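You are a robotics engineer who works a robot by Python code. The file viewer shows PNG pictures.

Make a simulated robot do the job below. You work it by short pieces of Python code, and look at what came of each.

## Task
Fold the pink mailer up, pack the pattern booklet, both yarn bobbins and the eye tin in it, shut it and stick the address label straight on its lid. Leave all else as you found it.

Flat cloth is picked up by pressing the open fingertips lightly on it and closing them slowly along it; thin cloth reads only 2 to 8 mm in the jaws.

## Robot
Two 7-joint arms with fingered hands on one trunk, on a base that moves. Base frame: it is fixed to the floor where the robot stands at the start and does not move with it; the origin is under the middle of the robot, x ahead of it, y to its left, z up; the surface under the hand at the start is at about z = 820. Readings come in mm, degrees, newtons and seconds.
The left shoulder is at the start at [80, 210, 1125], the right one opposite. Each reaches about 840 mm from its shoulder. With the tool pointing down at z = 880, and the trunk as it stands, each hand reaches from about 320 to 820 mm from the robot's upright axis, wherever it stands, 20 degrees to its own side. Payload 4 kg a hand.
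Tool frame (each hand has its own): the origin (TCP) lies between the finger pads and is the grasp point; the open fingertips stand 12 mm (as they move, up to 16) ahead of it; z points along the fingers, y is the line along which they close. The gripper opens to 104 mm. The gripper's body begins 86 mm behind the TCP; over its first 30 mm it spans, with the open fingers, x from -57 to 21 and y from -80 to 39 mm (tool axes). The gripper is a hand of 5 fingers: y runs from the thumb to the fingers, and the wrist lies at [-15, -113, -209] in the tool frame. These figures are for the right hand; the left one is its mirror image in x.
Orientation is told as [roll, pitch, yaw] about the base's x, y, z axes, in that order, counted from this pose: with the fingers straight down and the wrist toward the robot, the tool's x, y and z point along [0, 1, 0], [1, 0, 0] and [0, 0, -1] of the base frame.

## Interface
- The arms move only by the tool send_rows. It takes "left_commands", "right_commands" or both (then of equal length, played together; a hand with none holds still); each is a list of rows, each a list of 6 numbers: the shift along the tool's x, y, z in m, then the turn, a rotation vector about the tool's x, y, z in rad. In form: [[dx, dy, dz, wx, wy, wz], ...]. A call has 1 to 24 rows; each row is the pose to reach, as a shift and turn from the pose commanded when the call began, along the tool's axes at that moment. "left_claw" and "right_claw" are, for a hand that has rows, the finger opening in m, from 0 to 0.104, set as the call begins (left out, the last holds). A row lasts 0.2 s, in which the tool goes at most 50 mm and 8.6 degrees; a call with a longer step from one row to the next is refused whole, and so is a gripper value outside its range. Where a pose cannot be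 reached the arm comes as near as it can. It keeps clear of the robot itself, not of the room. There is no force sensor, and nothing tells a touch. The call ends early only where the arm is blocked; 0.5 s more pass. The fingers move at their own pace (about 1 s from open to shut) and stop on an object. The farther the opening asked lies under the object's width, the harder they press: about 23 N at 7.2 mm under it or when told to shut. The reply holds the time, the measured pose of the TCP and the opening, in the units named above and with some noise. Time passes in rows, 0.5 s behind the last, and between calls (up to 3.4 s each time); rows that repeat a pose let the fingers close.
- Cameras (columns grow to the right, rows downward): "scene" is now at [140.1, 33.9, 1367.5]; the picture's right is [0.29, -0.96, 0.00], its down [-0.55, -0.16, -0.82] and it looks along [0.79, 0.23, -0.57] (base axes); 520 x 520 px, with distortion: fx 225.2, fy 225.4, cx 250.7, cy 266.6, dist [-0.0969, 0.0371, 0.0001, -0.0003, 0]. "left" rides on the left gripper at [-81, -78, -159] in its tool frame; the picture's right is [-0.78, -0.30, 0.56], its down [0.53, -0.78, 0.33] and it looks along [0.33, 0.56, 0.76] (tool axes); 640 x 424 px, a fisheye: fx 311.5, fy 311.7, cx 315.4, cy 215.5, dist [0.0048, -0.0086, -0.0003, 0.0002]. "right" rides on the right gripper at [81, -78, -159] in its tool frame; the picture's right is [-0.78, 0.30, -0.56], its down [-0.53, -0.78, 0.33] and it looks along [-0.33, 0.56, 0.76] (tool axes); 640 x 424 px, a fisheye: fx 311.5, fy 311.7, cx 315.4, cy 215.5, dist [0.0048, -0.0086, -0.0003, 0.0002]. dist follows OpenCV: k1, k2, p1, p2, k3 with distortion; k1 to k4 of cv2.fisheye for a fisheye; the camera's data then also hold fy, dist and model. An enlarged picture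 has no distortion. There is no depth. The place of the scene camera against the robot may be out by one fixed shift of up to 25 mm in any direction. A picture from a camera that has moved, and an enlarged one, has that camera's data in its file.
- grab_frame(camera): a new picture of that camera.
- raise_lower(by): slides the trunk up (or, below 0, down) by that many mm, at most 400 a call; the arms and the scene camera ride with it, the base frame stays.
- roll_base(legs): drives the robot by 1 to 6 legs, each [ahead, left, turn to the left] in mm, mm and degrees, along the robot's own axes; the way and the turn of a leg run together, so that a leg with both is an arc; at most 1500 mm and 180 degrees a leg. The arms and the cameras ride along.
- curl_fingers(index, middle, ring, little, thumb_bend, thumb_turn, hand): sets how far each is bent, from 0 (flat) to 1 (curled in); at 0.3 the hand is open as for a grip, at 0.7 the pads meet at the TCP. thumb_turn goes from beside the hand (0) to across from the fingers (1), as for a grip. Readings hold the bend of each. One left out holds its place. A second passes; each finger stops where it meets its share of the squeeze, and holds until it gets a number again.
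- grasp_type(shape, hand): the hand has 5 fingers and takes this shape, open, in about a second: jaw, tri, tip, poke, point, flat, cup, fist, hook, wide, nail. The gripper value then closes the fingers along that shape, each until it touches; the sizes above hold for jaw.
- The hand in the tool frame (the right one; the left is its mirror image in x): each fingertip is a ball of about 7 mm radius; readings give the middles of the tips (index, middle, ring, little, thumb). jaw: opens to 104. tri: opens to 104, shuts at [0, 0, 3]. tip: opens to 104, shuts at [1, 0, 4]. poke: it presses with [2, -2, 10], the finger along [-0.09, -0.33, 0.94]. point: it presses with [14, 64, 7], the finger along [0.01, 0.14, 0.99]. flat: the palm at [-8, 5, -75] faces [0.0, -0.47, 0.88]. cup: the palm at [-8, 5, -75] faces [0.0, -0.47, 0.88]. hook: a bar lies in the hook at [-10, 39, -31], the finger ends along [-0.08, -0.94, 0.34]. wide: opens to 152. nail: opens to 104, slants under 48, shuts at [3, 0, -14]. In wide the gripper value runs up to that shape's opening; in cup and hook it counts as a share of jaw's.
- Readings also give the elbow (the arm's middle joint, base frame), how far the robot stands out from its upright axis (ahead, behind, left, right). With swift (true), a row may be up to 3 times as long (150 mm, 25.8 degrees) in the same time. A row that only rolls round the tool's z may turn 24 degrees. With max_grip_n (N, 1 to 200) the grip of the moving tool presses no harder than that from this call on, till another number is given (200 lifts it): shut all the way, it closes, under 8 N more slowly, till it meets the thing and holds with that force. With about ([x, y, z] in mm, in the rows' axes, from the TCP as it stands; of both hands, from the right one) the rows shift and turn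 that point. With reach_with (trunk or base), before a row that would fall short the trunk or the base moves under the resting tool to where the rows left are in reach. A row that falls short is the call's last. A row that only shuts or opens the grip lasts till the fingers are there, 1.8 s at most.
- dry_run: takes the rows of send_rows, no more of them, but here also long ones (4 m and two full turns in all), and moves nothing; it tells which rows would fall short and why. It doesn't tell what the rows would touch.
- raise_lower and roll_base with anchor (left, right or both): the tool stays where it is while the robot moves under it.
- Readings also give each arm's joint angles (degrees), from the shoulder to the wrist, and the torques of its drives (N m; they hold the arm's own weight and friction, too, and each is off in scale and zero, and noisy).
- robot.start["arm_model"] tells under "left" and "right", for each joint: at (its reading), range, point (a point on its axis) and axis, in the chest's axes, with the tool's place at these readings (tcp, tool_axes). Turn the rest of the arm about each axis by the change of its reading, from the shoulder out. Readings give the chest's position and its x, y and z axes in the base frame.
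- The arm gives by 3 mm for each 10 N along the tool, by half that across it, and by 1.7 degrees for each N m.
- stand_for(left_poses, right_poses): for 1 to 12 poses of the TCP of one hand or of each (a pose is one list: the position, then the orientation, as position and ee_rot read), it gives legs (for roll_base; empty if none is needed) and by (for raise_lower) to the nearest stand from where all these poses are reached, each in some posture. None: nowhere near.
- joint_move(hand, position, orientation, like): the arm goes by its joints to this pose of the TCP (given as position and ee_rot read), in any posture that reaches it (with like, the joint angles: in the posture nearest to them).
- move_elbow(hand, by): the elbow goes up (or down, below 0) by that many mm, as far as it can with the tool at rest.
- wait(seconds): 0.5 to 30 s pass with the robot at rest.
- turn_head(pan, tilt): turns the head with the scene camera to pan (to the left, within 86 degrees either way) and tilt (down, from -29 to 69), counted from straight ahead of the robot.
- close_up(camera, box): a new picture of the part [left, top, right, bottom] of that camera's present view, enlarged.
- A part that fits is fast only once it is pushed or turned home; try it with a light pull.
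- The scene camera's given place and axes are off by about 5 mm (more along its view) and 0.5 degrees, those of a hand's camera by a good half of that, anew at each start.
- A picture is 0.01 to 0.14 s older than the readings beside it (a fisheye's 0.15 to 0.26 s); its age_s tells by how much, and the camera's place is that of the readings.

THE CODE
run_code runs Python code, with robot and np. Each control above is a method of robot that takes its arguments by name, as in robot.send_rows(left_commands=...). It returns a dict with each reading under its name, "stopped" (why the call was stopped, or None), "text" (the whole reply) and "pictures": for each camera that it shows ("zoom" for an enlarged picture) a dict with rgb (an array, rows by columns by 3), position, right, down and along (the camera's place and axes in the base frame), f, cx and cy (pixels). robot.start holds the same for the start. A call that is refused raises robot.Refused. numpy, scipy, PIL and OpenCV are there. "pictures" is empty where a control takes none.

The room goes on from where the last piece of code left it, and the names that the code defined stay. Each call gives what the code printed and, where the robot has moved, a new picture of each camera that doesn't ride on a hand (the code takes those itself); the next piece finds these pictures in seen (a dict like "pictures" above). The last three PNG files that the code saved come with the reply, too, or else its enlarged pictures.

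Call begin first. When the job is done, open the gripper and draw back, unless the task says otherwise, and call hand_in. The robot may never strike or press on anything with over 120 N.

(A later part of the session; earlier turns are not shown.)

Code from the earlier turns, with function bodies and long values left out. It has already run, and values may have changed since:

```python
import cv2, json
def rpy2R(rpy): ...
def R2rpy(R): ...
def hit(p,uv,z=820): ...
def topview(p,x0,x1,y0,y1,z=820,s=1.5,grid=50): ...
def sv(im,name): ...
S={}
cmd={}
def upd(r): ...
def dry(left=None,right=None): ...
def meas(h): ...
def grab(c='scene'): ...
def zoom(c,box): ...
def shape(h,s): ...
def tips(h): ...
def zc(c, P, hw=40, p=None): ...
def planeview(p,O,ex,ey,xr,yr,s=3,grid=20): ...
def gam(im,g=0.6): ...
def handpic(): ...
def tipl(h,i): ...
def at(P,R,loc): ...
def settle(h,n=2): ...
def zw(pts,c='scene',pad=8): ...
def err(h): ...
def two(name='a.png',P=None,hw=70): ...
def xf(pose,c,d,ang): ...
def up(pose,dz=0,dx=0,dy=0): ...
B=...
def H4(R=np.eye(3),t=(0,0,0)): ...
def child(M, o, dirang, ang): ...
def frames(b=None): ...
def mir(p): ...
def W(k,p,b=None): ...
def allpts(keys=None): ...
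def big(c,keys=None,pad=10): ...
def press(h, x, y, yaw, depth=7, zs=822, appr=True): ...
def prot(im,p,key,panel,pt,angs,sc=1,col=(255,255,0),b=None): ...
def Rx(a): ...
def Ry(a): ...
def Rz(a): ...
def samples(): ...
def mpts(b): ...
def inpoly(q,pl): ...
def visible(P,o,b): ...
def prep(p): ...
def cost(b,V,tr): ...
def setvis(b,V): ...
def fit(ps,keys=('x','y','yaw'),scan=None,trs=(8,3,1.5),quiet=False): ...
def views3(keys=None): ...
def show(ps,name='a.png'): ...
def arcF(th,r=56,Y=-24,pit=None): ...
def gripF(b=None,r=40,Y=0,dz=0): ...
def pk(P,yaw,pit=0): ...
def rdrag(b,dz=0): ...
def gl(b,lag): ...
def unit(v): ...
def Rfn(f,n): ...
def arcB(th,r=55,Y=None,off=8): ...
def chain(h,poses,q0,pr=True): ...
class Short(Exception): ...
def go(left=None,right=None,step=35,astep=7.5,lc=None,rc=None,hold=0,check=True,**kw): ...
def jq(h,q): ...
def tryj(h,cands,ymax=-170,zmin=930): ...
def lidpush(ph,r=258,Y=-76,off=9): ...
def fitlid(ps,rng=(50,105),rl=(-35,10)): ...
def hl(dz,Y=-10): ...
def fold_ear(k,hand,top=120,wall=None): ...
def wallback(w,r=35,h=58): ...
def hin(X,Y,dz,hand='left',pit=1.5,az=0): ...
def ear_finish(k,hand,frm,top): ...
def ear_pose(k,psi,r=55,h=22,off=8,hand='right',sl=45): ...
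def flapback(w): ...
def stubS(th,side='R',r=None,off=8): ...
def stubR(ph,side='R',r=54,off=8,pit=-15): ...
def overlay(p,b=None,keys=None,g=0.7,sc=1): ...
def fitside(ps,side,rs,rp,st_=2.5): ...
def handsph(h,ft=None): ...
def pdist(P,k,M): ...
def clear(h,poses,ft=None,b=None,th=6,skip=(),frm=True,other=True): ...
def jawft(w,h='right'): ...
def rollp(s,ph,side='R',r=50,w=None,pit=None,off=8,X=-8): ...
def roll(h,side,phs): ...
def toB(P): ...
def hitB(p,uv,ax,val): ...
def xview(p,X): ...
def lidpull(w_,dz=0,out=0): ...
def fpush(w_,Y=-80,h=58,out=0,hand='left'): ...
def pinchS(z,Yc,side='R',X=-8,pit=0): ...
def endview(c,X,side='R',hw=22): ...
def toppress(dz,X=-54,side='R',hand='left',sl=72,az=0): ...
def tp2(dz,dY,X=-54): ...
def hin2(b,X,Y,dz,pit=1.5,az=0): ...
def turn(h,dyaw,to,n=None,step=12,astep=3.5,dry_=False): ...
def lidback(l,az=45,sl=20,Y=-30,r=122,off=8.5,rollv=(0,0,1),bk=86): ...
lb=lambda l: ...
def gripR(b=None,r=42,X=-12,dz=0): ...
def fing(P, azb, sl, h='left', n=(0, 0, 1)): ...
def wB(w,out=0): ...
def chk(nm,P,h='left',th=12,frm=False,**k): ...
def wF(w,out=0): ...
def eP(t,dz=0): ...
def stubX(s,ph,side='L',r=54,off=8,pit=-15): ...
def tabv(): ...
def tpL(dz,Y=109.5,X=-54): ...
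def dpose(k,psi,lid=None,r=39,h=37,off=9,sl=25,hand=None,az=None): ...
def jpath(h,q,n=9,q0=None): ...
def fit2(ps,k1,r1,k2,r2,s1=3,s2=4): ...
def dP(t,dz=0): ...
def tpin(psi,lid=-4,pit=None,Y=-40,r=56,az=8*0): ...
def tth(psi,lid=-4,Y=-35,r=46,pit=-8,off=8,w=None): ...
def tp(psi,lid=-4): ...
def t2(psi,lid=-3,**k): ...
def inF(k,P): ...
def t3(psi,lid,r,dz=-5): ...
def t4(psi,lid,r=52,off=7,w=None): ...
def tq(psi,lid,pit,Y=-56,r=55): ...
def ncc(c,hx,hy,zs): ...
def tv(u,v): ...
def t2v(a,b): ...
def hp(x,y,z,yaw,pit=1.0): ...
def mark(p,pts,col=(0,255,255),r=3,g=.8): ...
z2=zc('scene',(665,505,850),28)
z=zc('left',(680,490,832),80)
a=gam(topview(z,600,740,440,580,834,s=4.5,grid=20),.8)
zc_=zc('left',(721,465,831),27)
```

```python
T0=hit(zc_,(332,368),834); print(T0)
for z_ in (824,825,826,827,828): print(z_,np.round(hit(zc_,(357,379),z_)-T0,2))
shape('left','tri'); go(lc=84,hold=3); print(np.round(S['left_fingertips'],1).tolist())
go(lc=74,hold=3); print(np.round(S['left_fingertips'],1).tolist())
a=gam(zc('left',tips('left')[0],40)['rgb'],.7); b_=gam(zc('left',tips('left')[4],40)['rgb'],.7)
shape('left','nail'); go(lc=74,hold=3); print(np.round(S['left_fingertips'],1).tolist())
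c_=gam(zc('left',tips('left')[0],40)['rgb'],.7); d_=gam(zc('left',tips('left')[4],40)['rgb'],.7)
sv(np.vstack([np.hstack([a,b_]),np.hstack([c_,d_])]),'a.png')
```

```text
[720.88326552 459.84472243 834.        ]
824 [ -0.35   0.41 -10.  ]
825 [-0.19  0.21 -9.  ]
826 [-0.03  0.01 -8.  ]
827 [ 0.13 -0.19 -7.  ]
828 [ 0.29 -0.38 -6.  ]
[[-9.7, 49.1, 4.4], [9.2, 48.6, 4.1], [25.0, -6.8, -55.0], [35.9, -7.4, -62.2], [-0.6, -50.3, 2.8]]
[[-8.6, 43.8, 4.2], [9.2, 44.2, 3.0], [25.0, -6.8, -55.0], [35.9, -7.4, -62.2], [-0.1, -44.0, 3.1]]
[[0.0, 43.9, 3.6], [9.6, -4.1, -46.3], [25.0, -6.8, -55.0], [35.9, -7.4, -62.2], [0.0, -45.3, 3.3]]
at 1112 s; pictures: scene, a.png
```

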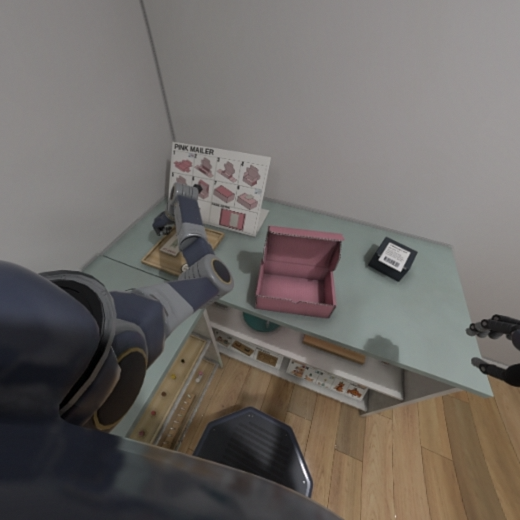

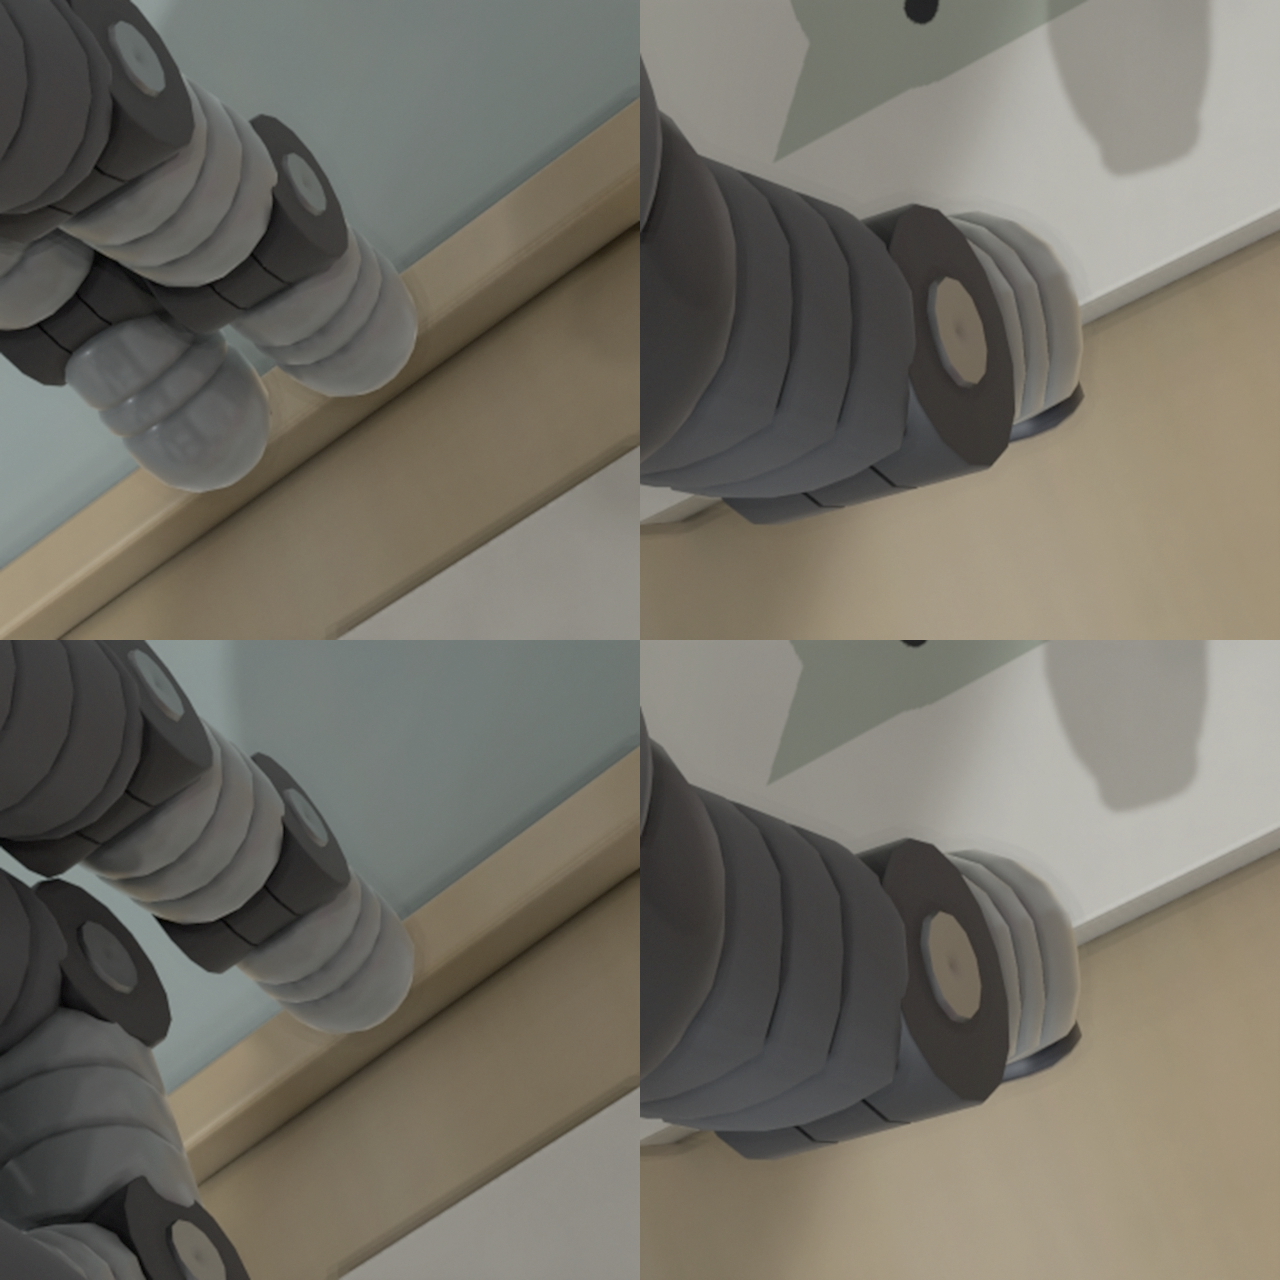

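```python
shape('left','tri'); go(lc=84,hold=2)
go(left=[hp(667,500.3,850,88.5,-0.3),hp(667,500.3,838,88.5,-0.3)],step=10,hold=1)
go(left=hp(667,500.3,831.5,88.5,-0.3),step=3,hold=2); print(np.round(err('left'),1),np.round(tips('left')[[0,1,4]],1).tolist())
go(lc=66,hold=6,max_grip_n=200); print(S['left_grip_width'],np.round(err('left'),1),np.round(tips('left')[[0,1,4]],1).tolist())
z=zc('left',(665,498,835),100)
go(left=up(cmd['left'],8),step=2,hold=1); print(S['left_grip_width'],np.round(err('left'),1),np.round(tips('left')[[0,1,4]],1).tolist())
go(left=up(cmd['left'],6),step=2,hold=2); print(S['left_grip_width'],np.round(err('left'),1),np.round(tips('left')[[0,1,4]],1).tolist())
z2=zc('left',(665,498,842),100); sv(np.hstack([gam(z['rgb'],.7),gam(z2['rgb'],.7)]),'a.png')
```

```text
[ 4.5 -1.7  7.9] [[681.3, 546.6, 836.1], [664.4, 546.3, 836.0], [670.4, 448.7, 835.5]]
66.7 [ 3.5 -2.6  7.5] [[680.8, 536.3, 835.3], [662.6, 538.3, 836.5], [667.0, 453.9, 835.3]]
68.7 [ 0.8 -0.6  0.7] [[677.1, 540.2, 835.9], [660.7, 541.4, 836.4], [666.2, 457.0, 836.6]]
68.9 [ 1.8 -2.5  0.3] [[678.0, 538.2, 841.5], [661.7, 539.5, 842.0], [667.0, 453.5, 842.6]]
at 1121 s; pictures: scene, a.png
```

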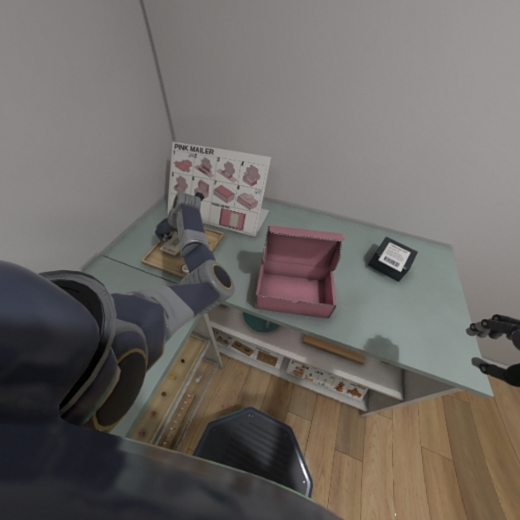

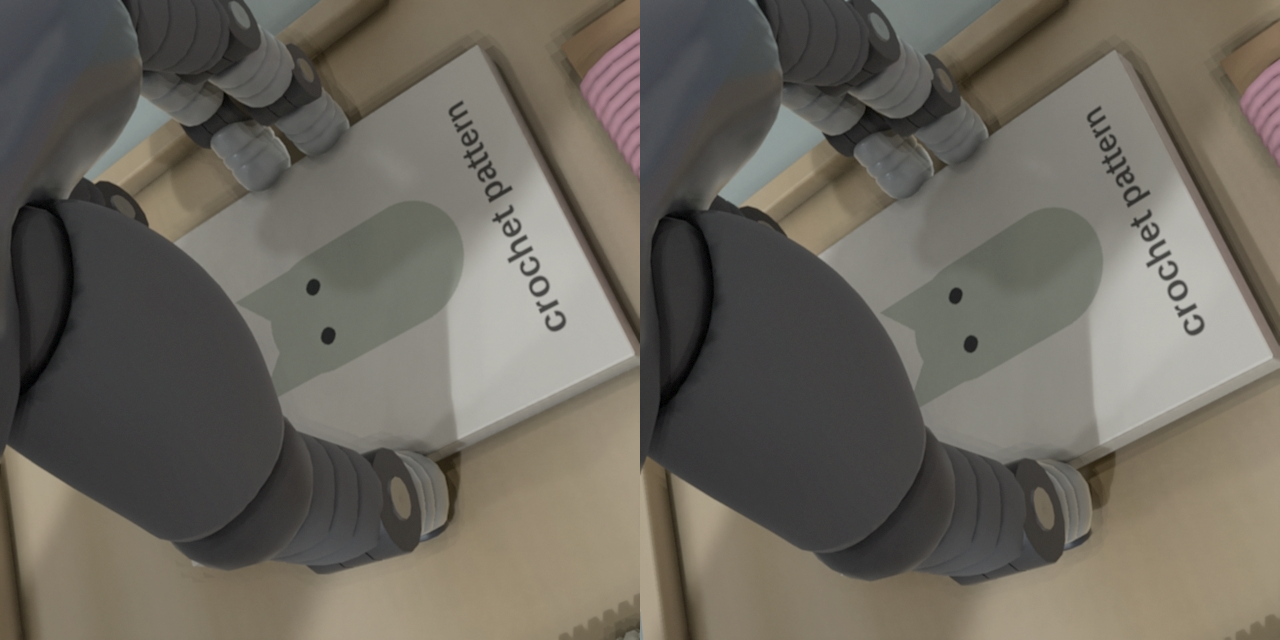

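```python
def eyes():
    z=zc('left',meas('left')[0]+meas('left')[1]@[0,0,5],100); return z
ims=[]; 
for i in range(3):
    upd(robot.wait(seconds=1.5)); print(S['left_grip_width'],np.round(S['left_fingertips'],1)[[0,1,4]].tolist())
    if i!=1: ims.append(gam(zoom('left',[250,140,450,340])['rgb'],.7))
z2=zc('scene',(665,498,842),20)
sv(np.hstack([cv2.resize(i,(600,600)) for i in ims]+[cv2.resize(gam(z2['rgb'],.7),(600,600))]),'a.png')
```

```text
68.9 [[-7.9, 40.7, 4.6], [8.5, 41.4, 4.1], [0.3, -44.3, 2.9]]
68.9 [[-7.9, 40.7, 4.6], [8.5, 41.4, 4.1], [0.3, -44.3, 2.9]]
68.9 [[-7.9, 40.7, 4.6], [8.5, 41.4, 4.1], [0.3, -44.3, 2.9]]
at 1125 s; pictures: scene, a.png
```

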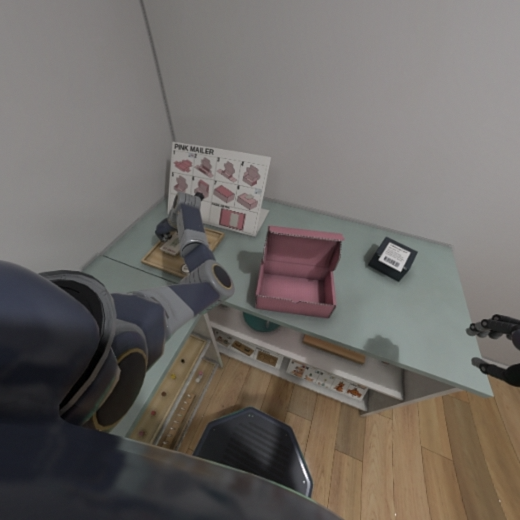

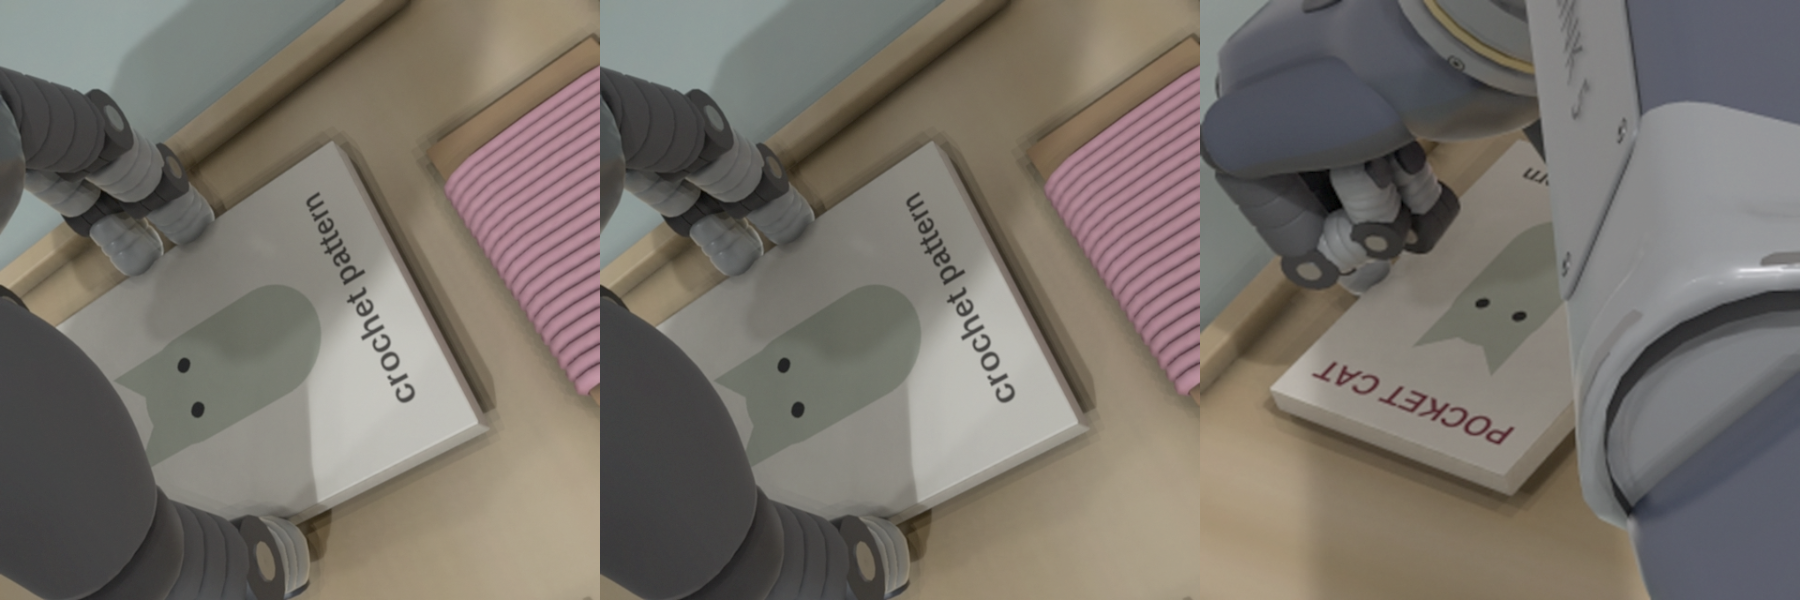

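```python
ps=[big('scene'),grab('right'),grab('right')]; fit(ps,scan={'lid':(-10,6)})
def bp(X,Y,z,az=0,pit=-0.3): return (W('base',(X,Y,z-1)),Rz(B['yaw']+az)@rpy2R([0,pit,0]))
P=[up(cmd['left'],32),hp(620,400,885,65,-0.3),hp(570,260,900,35,-0.3),bp(-80,150,112,5),bp(-78,60,112),bp(-50,20,110),bp(-8,15,98),bp(-6,15,50)]
print(clear('left',P,th=10)); print(dry(left=P)[:100])
go(left=P[0],step=6); print(S['left_grip_width'])
go(left=P[1:3],step=14,astep=3); print(S['left_grip_width'])
assert S['left_grip_width']>67
go(left=P[3:],step=14,astep=3,hold=1); print(S['left_grip_width'])
ps=views3(); fit(ps); show(ps)
```

```text
{'x': 630.9, 'y': 21.2, 'yaw': 13.7, 'lid': -0.8}
{'F': (9, 'tip4', 7), 'lid': (9, 'f1', 7), 'Bk': (10, 'f1', 7)}
every row is in reach
left fingertips at the last pose, as now bent (base frame): [[651.0, 126.0, 86
68.9
68.9
68.6
{'x': 630.3, 'y': 20.8, 'yaw': 13.6}
at 1138 s; pictures: scene, a.png
```

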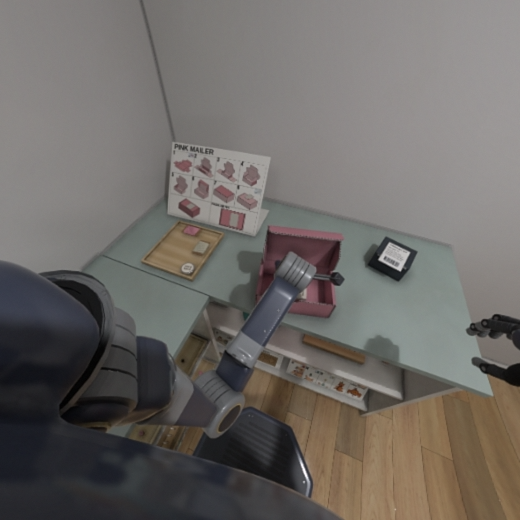

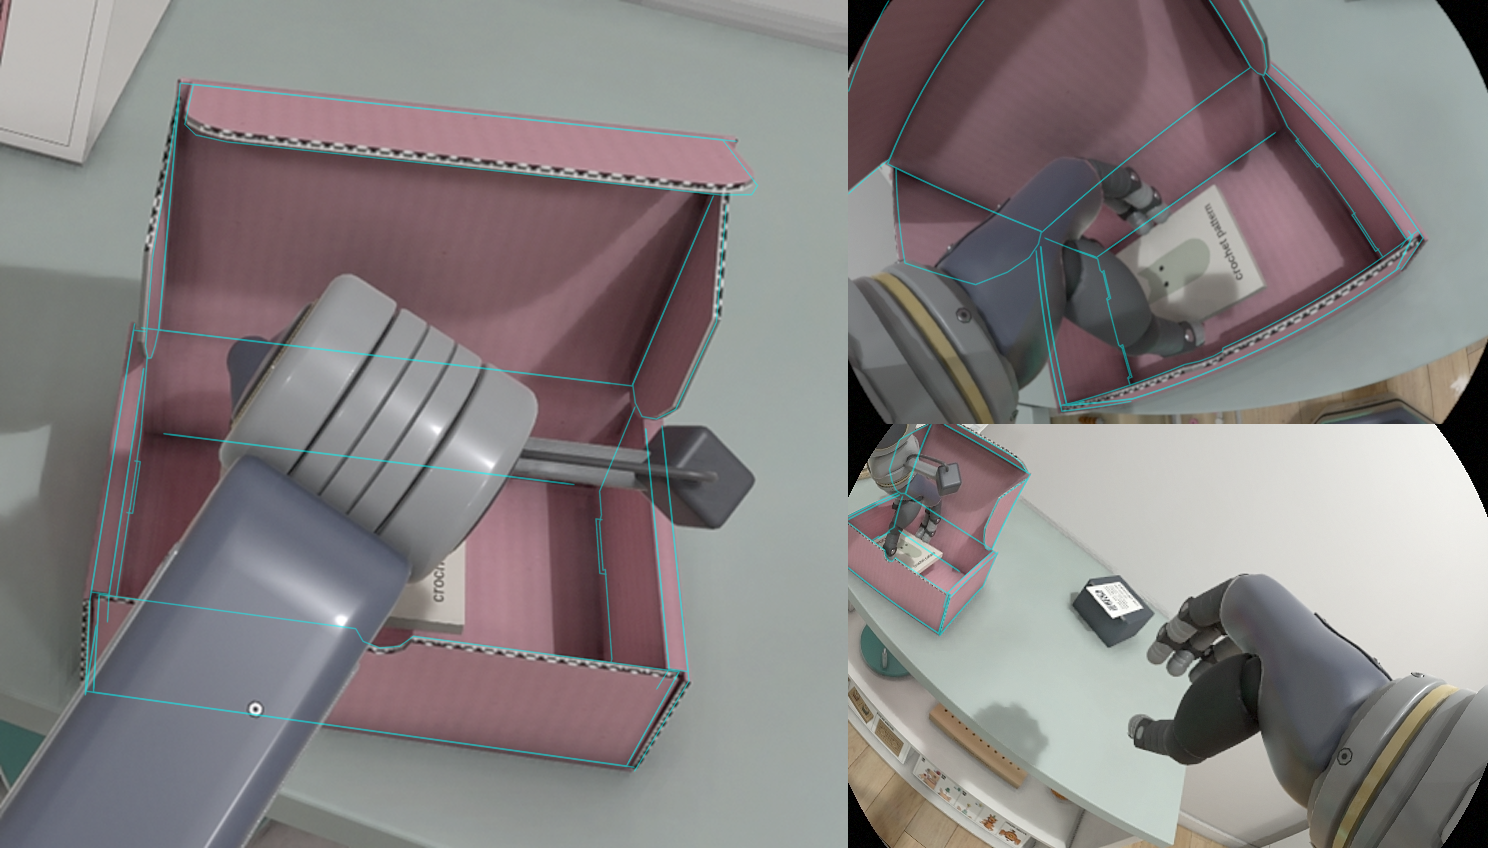

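```python
go(left=[bp(-4,15,22),bp(-4,15,15)],step=6,hold=2); print(np.round(err('left'),1),S['left_grip_width'])
go(lc=81,hold=3)
OUT=[bp(-5,15,50),bp(-8,15,98),bp(-50,20,110),bp(-78,60,112),bp(-80,150,112,5)]
print(clear('left',OUT,th=5))
go(left=OUT[:2],step=15,hold=1)
z=zc('left',W('base',(-4,15,10)),120)
go(left=OUT[2:],step=35)
g=hp(687.5,396.8,868,3.3,-0.3)
go(left=[hp(600,300,920,5),up(g,30),g],lc=90,step=35,hold=2)
z2=zc('left',(687,397,835),80); T=tips('left'); print(np.round(T[[0,1,4]],1).tolist(),np.round(err('left'),1))
sv(np.hstack([gam(z['rgb'],.7),mark(z2,[np.r_[T[i][:2],833] for i in (0,1,4)]),gam(topview(z2,620,760,327,467,835,s=640/140,grid=20),.8)[:640]]),'a.png')
```

```text
[-0.9 -3.   1. ] 68.6
{}
[[744.4, 389.6, 863.7], [743.0, 406.5, 864.2], [638.6, 392.5, 864.2]] [ 3.7 -2.1 -0.4]
at 1149 s; pictures: scene, a.png
```

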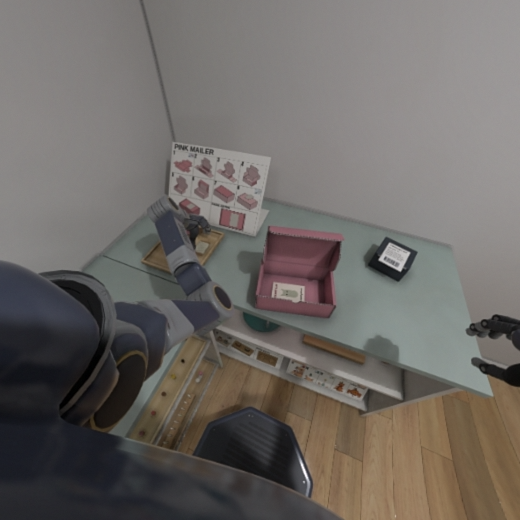

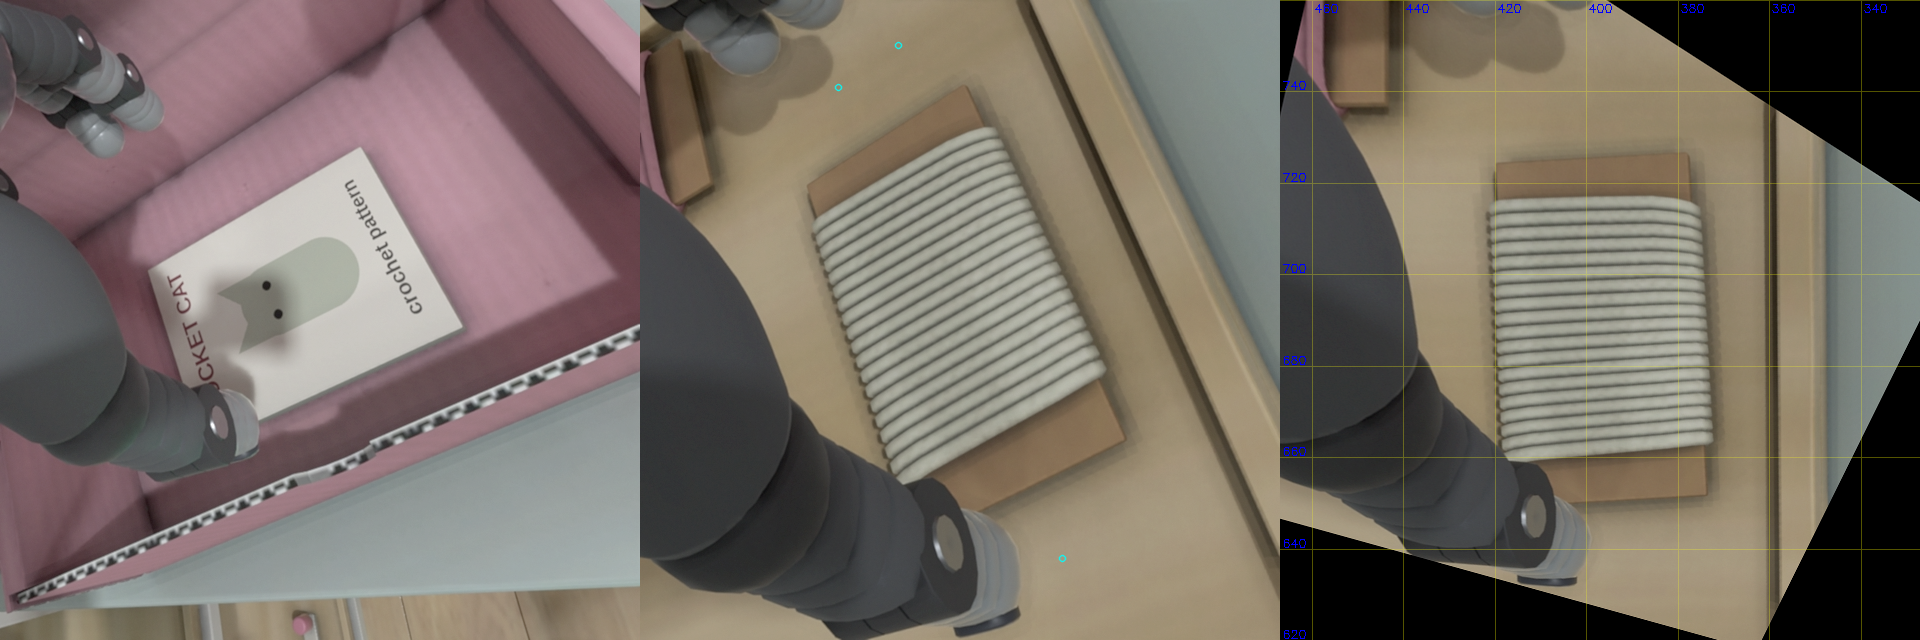

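```python
def pick(x,y,yaw,w,zc_=831.5,lift=14):
    go(left=[hp(x,y,850,yaw,-0.3),hp(x,y,839,yaw,-0.3)],step=10,hold=1)
    go(left=hp(x,y,zc_,yaw,-0.3),step=3,hold=2); print(np.round(err('left'),1),np.round(tips('left')[[0,1,4]],1).tolist())
    go(lc=w,hold=6,max_grip_n=200); print(S['left_grip_width'],np.round(tips('left')[[0,1,4]],1).tolist())
    a=zoom('left',[250,140,450,340])
    go(left=up(cmd['left'],lift),step=2,hold=2); print(S['left_grip_width'],np.round(tips('left')[[0,1,4]],1).tolist())
    upd(robot.wait(seconds=1.5)); print(S['left_grip_width'])
    b=zoom('left',[250,140,450,340]); z2=zc('scene',(x,y,842),16)
    sv(np.hstack([cv2.resize(gam(i['rgb'],.7),(600,600)) for i in (a,b,z2)]),'a.png')
go(lc=85,hold=1)
pick(685.5,398.5,3.3,66)
```

```text
[ 3.3 -1.5  7.1] [[739.2, 392.2, 835.3], [736.9, 408.2, 835.1], [637.9, 394.7, 835.0]]
67.8 [[729.7, 390.0, 834.7], [728.7, 408.8, 837.4], [644.8, 395.9, 835.2]]
61.8 [[726.8, 390.6, 843.0], [728.0, 409.1, 842.5], [648.2, 395.3, 842.5]]
61.8
at 1158 s; pictures: scene, a.png
```

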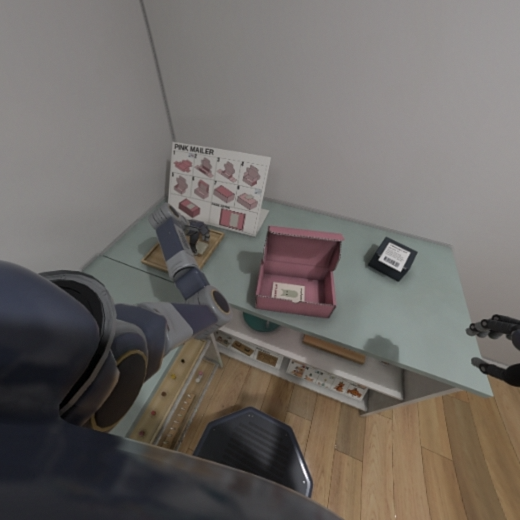

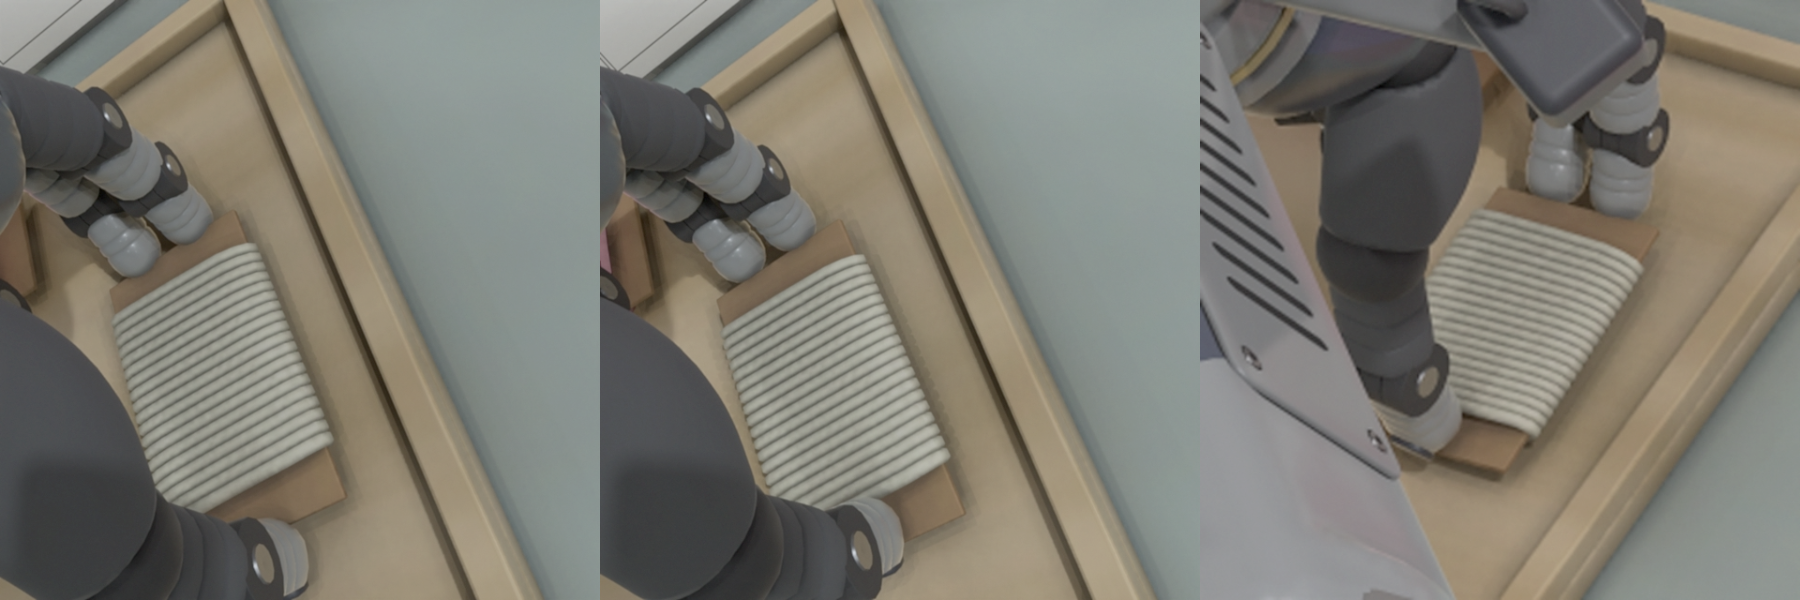

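```python
go(left=up(cmd['left'],25),lc=80,step=12)
g=hp(685,401.5,866,93.3,-0.3)
print(dry(left=[hp(685,400,880,45),g,up(g,-34)])[:150])
go(left=[hp(685,400,880,45),g],lc=53,step=30,hold=3)
z2=zc('left',(687,397,835),80); T=tips('left'); print(np.round(T[[0,1,4]],1).tolist(),np.round(err('left'),1))
sv(np.hstack([mark(z2,[np.r_[T[i][:2],835] for i in (0,1,4)]),gam(topview(z2,620,760,327,467,835,s=640/140,grid=10),.8)[:640]]),'a.png')
```

```text
every row is in reach
left fingertips at the last pose, as now bent (base frame): [[624.0, 539.0, 829.0], [606.0, 536.0, 829.0], [601.0, 479.0, 888.0]
[[692.4, 433.1, 863.8], [674.7, 430.3, 863.4], [688.4, 363.4, 864.4]] [ 0.8 -3.7  1.5]
at 1162 s; pictures: scene, a.png
```

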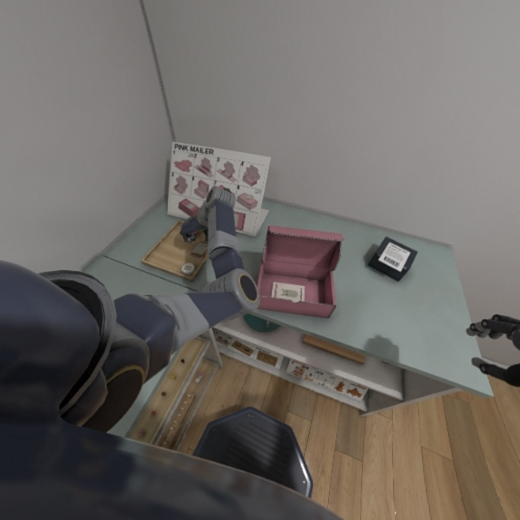

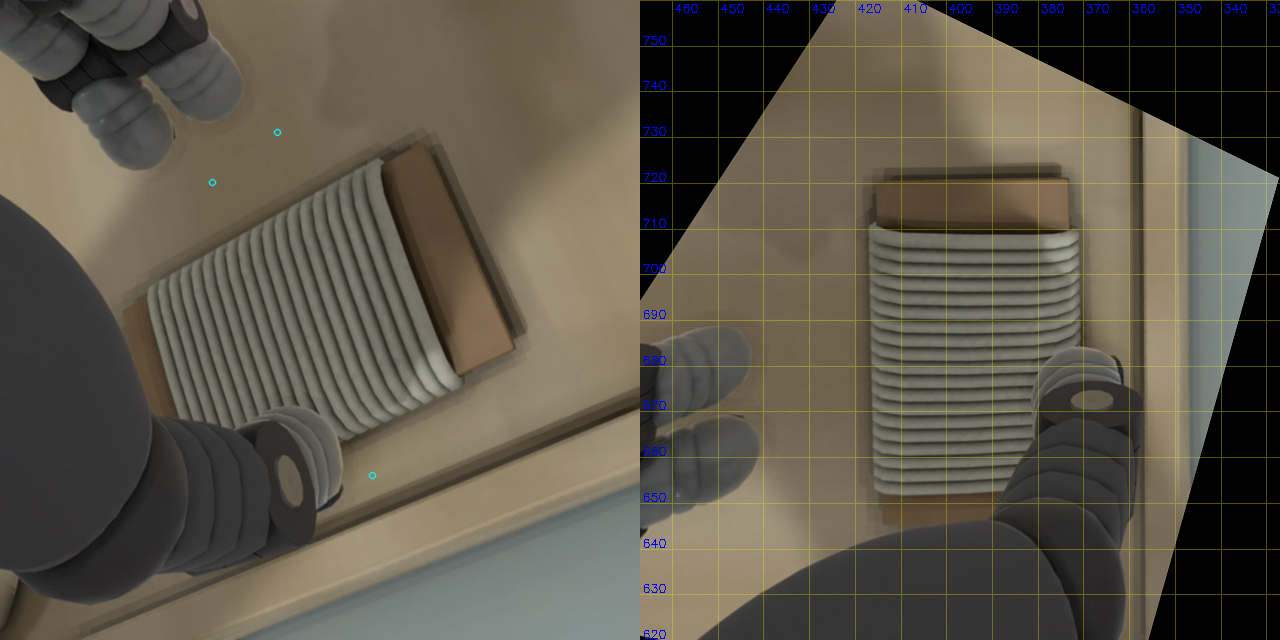

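```python
go(left=[hp(683,404,850,91.5,-0.3),hp(683,404,842,91.5,-0.3)],step=8,hold=1); print(np.round(err('left'),1))
go(left=[hp(683,407,838.5,91.5,-0.3),hp(683,411,836.5,91.5,-0.3)],step=2,hold=1); print(np.round(err('left'),1),np.round(tips('left')[[0,1,4]],1).tolist())
go(left=hp(683,410,832.5,91.5,-0.3),step=2,hold=2); print(np.round(err('left'),1),np.round(tips('left')[[0,1,4]],1).tolist())
def grip_lift(w,lift=14):
    go(lc=w,hold=6,max_grip_n=200); print(S['left_grip_width'],np.round(tips('left')[[0,1,4]],1).tolist())
    a=zoom('left',[250,140,450,340])
    go(left=up(cmd['left'],lift),step=2,hold=2); print(S['left_grip_width'],np.round(tips('left')[[0,1,4]],1).tolist())
    upd(robot.wait(seconds=1.5)); print(S['left_grip_width'])
    b=zoom('left',[250,140,450,340]); z2=zc('scene',meas('left')[0],16)
    sv(np.hstack([cv2.resize(gam(i['rgb'],.7),(600,600)) for i in (a,b,z2)]),'a.png')
grip_lift(38)
```

```text
[ 0.7 -2.6 -0.1]
[ 3.9 -2.8  3. ] [[695.4, 441.2, 835.0], [676.5, 442.8, 835.9], [687.7, 373.4, 835.8]]
[ 3.6 -2.1  6.6] [[694.3, 442.6, 835.5], [676.1, 442.5, 835.7], [686.8, 373.6, 835.8]]
40.5 [[694.6, 431.9, 836.1], [678.3, 432.6, 836.0], [687.2, 376.9, 835.7]]
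40.0 [[692.3, 435.7, 843.6], [674.3, 435.5, 843.9], [684.8, 378.7, 844.9]]
39.9
at 1172 s; pictures: scene, a.png
```

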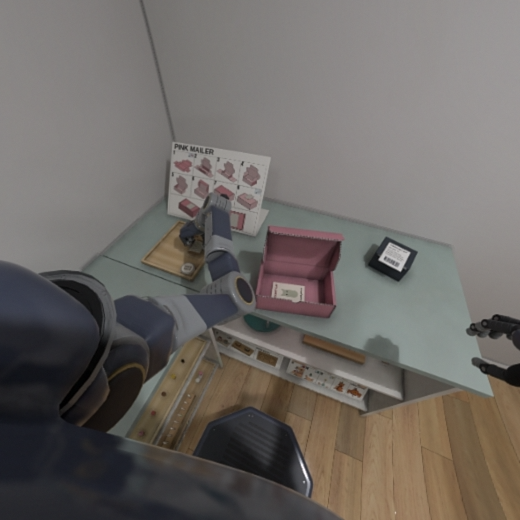

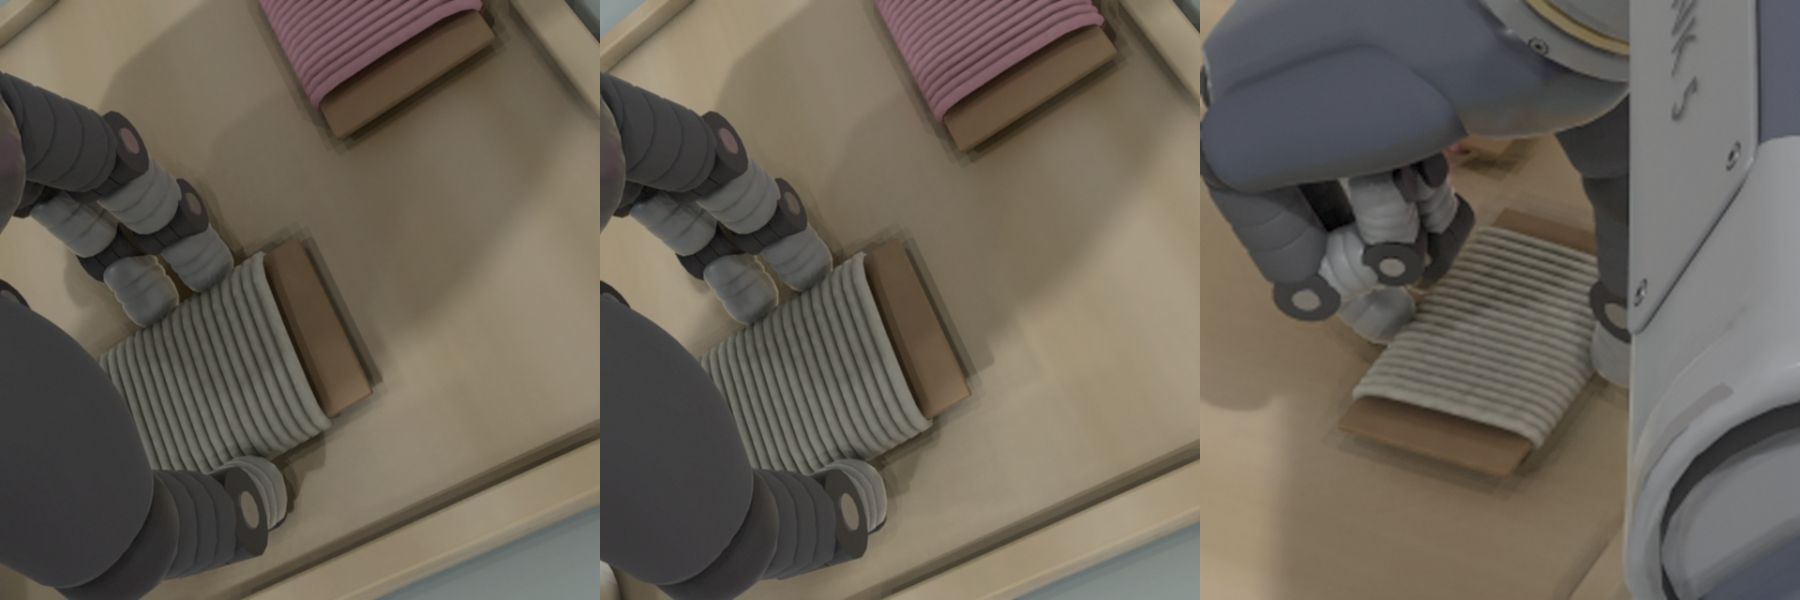

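```python
def carry_in(X,Y,z,wmin,first=None):
    P=[up(cmd['left'],36),hp(620,380,890,60 if R2rpy(cmd['left'][1])[2]>45 else 5,-0.3),hp(570,260,905,30 if R2rpy(cmd['left'][1])[2]>45 else 8,-0.3),bp(-80,150,114,5),bp(-78,60,114),bp(-50,min(20,Y+25),112),bp(X-3,Y,100),bp(X,Y,z+14)]
    print(clear('left',P,th=8),dry(left=P)[:30])
    go(left=P[0],step=7); go(left=P[1:3],step=18,astep=4); print(S['left_grip_width']); assert S['left_grip_width']>wmin
    go(left=P[3:],step=18,astep=4,hold=1); print(S['left_grip_width'])
def put(X,Y,z,w):
    go(left=bp(X,Y,z),step=4,hold=2); print(np.round(err('left'),1),S['left_grip_width'])
    go(lc=w,hold=3)
    OUT=[bp(X,Y,55),bp(X-3,Y,100),bp(-50,min(20,Y+25),112),bp(-78,60,114),bp(-80,150,114,5)]
    print(clear('left',OUT,th=5)); go(left=OUT[:2],step=15,hold=1)
    zz=zc('left',W('base',(X,Y,10)),130); go(left=OUT[2:],step=35); return zz
carry_in(-4,15,23,38.6)
z=put(-4,15,23,56)
g=hp(757,482,872,0,-0.3)
A=[hp(600,300,920,5),hp(735,470,900,0)]
print(dry(left=A+[g,up(g,-40)])[:150])
go(left=A,lc=60,step=35,hold=2)
z2=zc('left',(757,482,835),80)
sv(np.hstack([gam(z['rgb'],.7),gam(z2['rgb'],.8),gam(topview(z2,680,820,412,552,835,s=640/140,grid=10),.8)[:640]]),'a.png')
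```

```text
{} every row is in reach
left fin
39.6
39.4
[ 0.2 -1.7 -0.8] 39.7
{}
every row is in reach
left fingertips at the last pose, as now bent (base frame): [[721.0, 577.0, 829.0], [718.0, 593.0, 829.0], [674.0, 605.0, 889.0]
at 1195 s; pictures: scene, a.png
```

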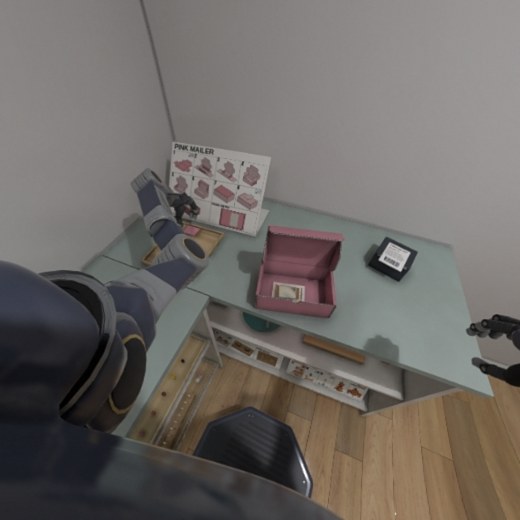

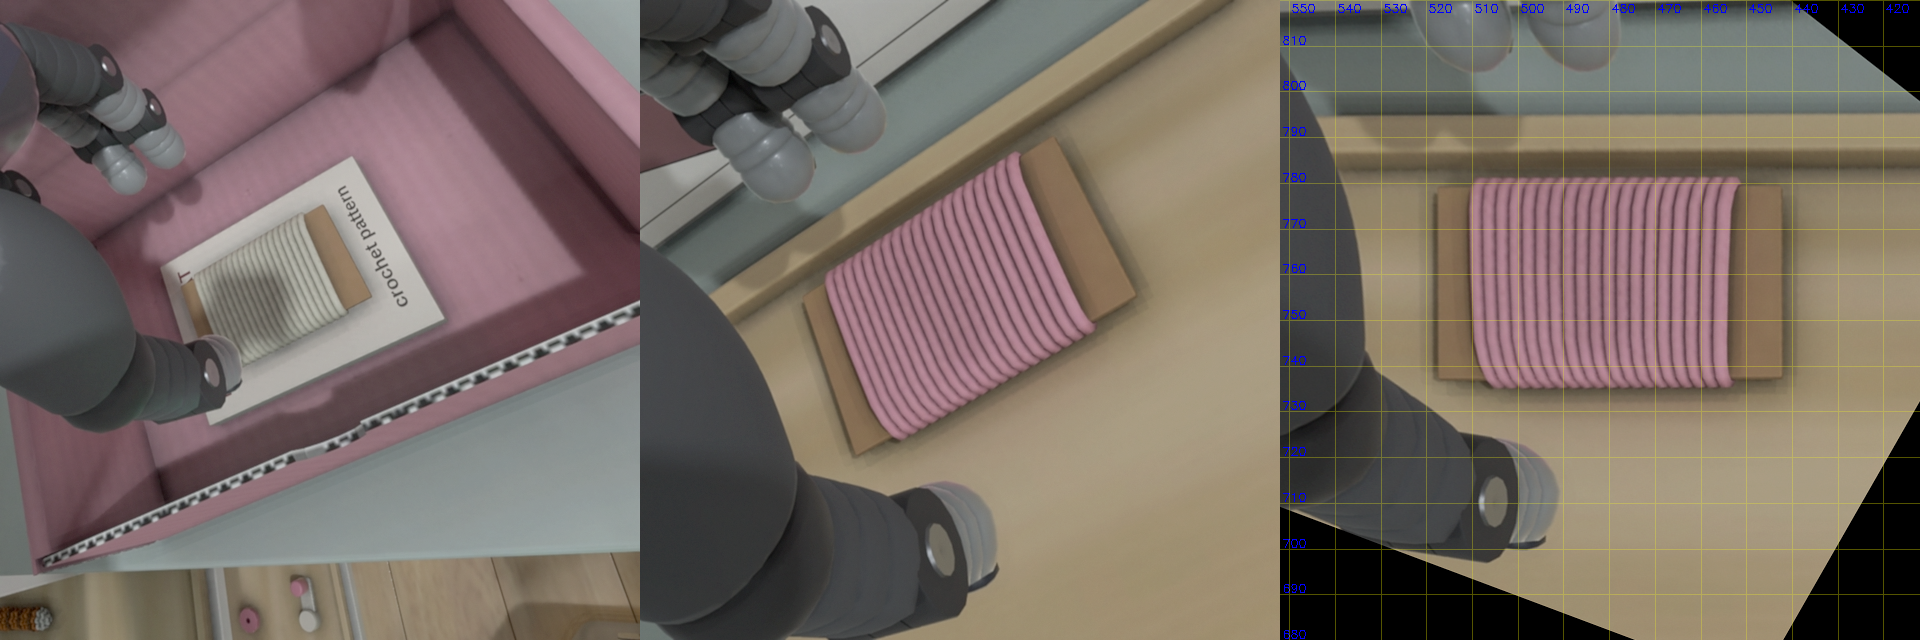

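```python
go(left=hp(741,482,856,0,-0.3),step=12,hold=2); T=tips('left'); print(np.round(T[[0,1,4]],1).tolist(),np.round(err('left'),1))
x=741+780.5-T[:2,0].mean(); y=482+480-T[:2,1].mean(); print(x,y)
for z_ in (850,847,845):
    go(left=hp(x,y,z_,0,-0.3),step=4,hold=1); print(z_,np.round(err('left'),1),np.round(tips('left')[[0,1]],1).tolist())
a=zc('left',(765,482,835),70)
go(left=[hp(x-5,y,844,0,-0.3),hp(x-10,y,842.5,0,-0.3),hp(x-16,y,841,0,-0.3)],step=2,hold=2); print(np.round(err('left'),1),np.round(tips('left')[[0,1]],1).tolist())
b=zc('left',(765,482,835),70)
sv(np.hstack([gam(a['rgb'],.8),gam(b['rgb'],.8),gam(topview(b,680,820,412,552,835,s=640/140,grid=10),.8)[:640]]),'a.png')
```

```text
[[779.6, 471.0, 854.4], [778.8, 487.2, 855.1], [703.7, 480.2, 855.4]] [ 0.8 -2.   2.5]
742.3090549732026 482.93156607340865
850 [ 1.1 -1.9  3.3] [[781.1, 472.0, 849.2], [780.3, 488.2, 849.9]]
847 [ 2.  -1.5  4.7] [[782.1, 472.4, 847.8], [780.9, 490.1, 847.9]]
845 [ 2.  -1.1  4.9] [[782.1, 472.8, 846.2], [781.5, 489.7, 846.9]]
[ 5.6 -1.7  9. ] [[770.0, 472.4, 847.0], [765.3, 490.3, 848.2]]
at 1201 s; pictures: scene, a.png
```

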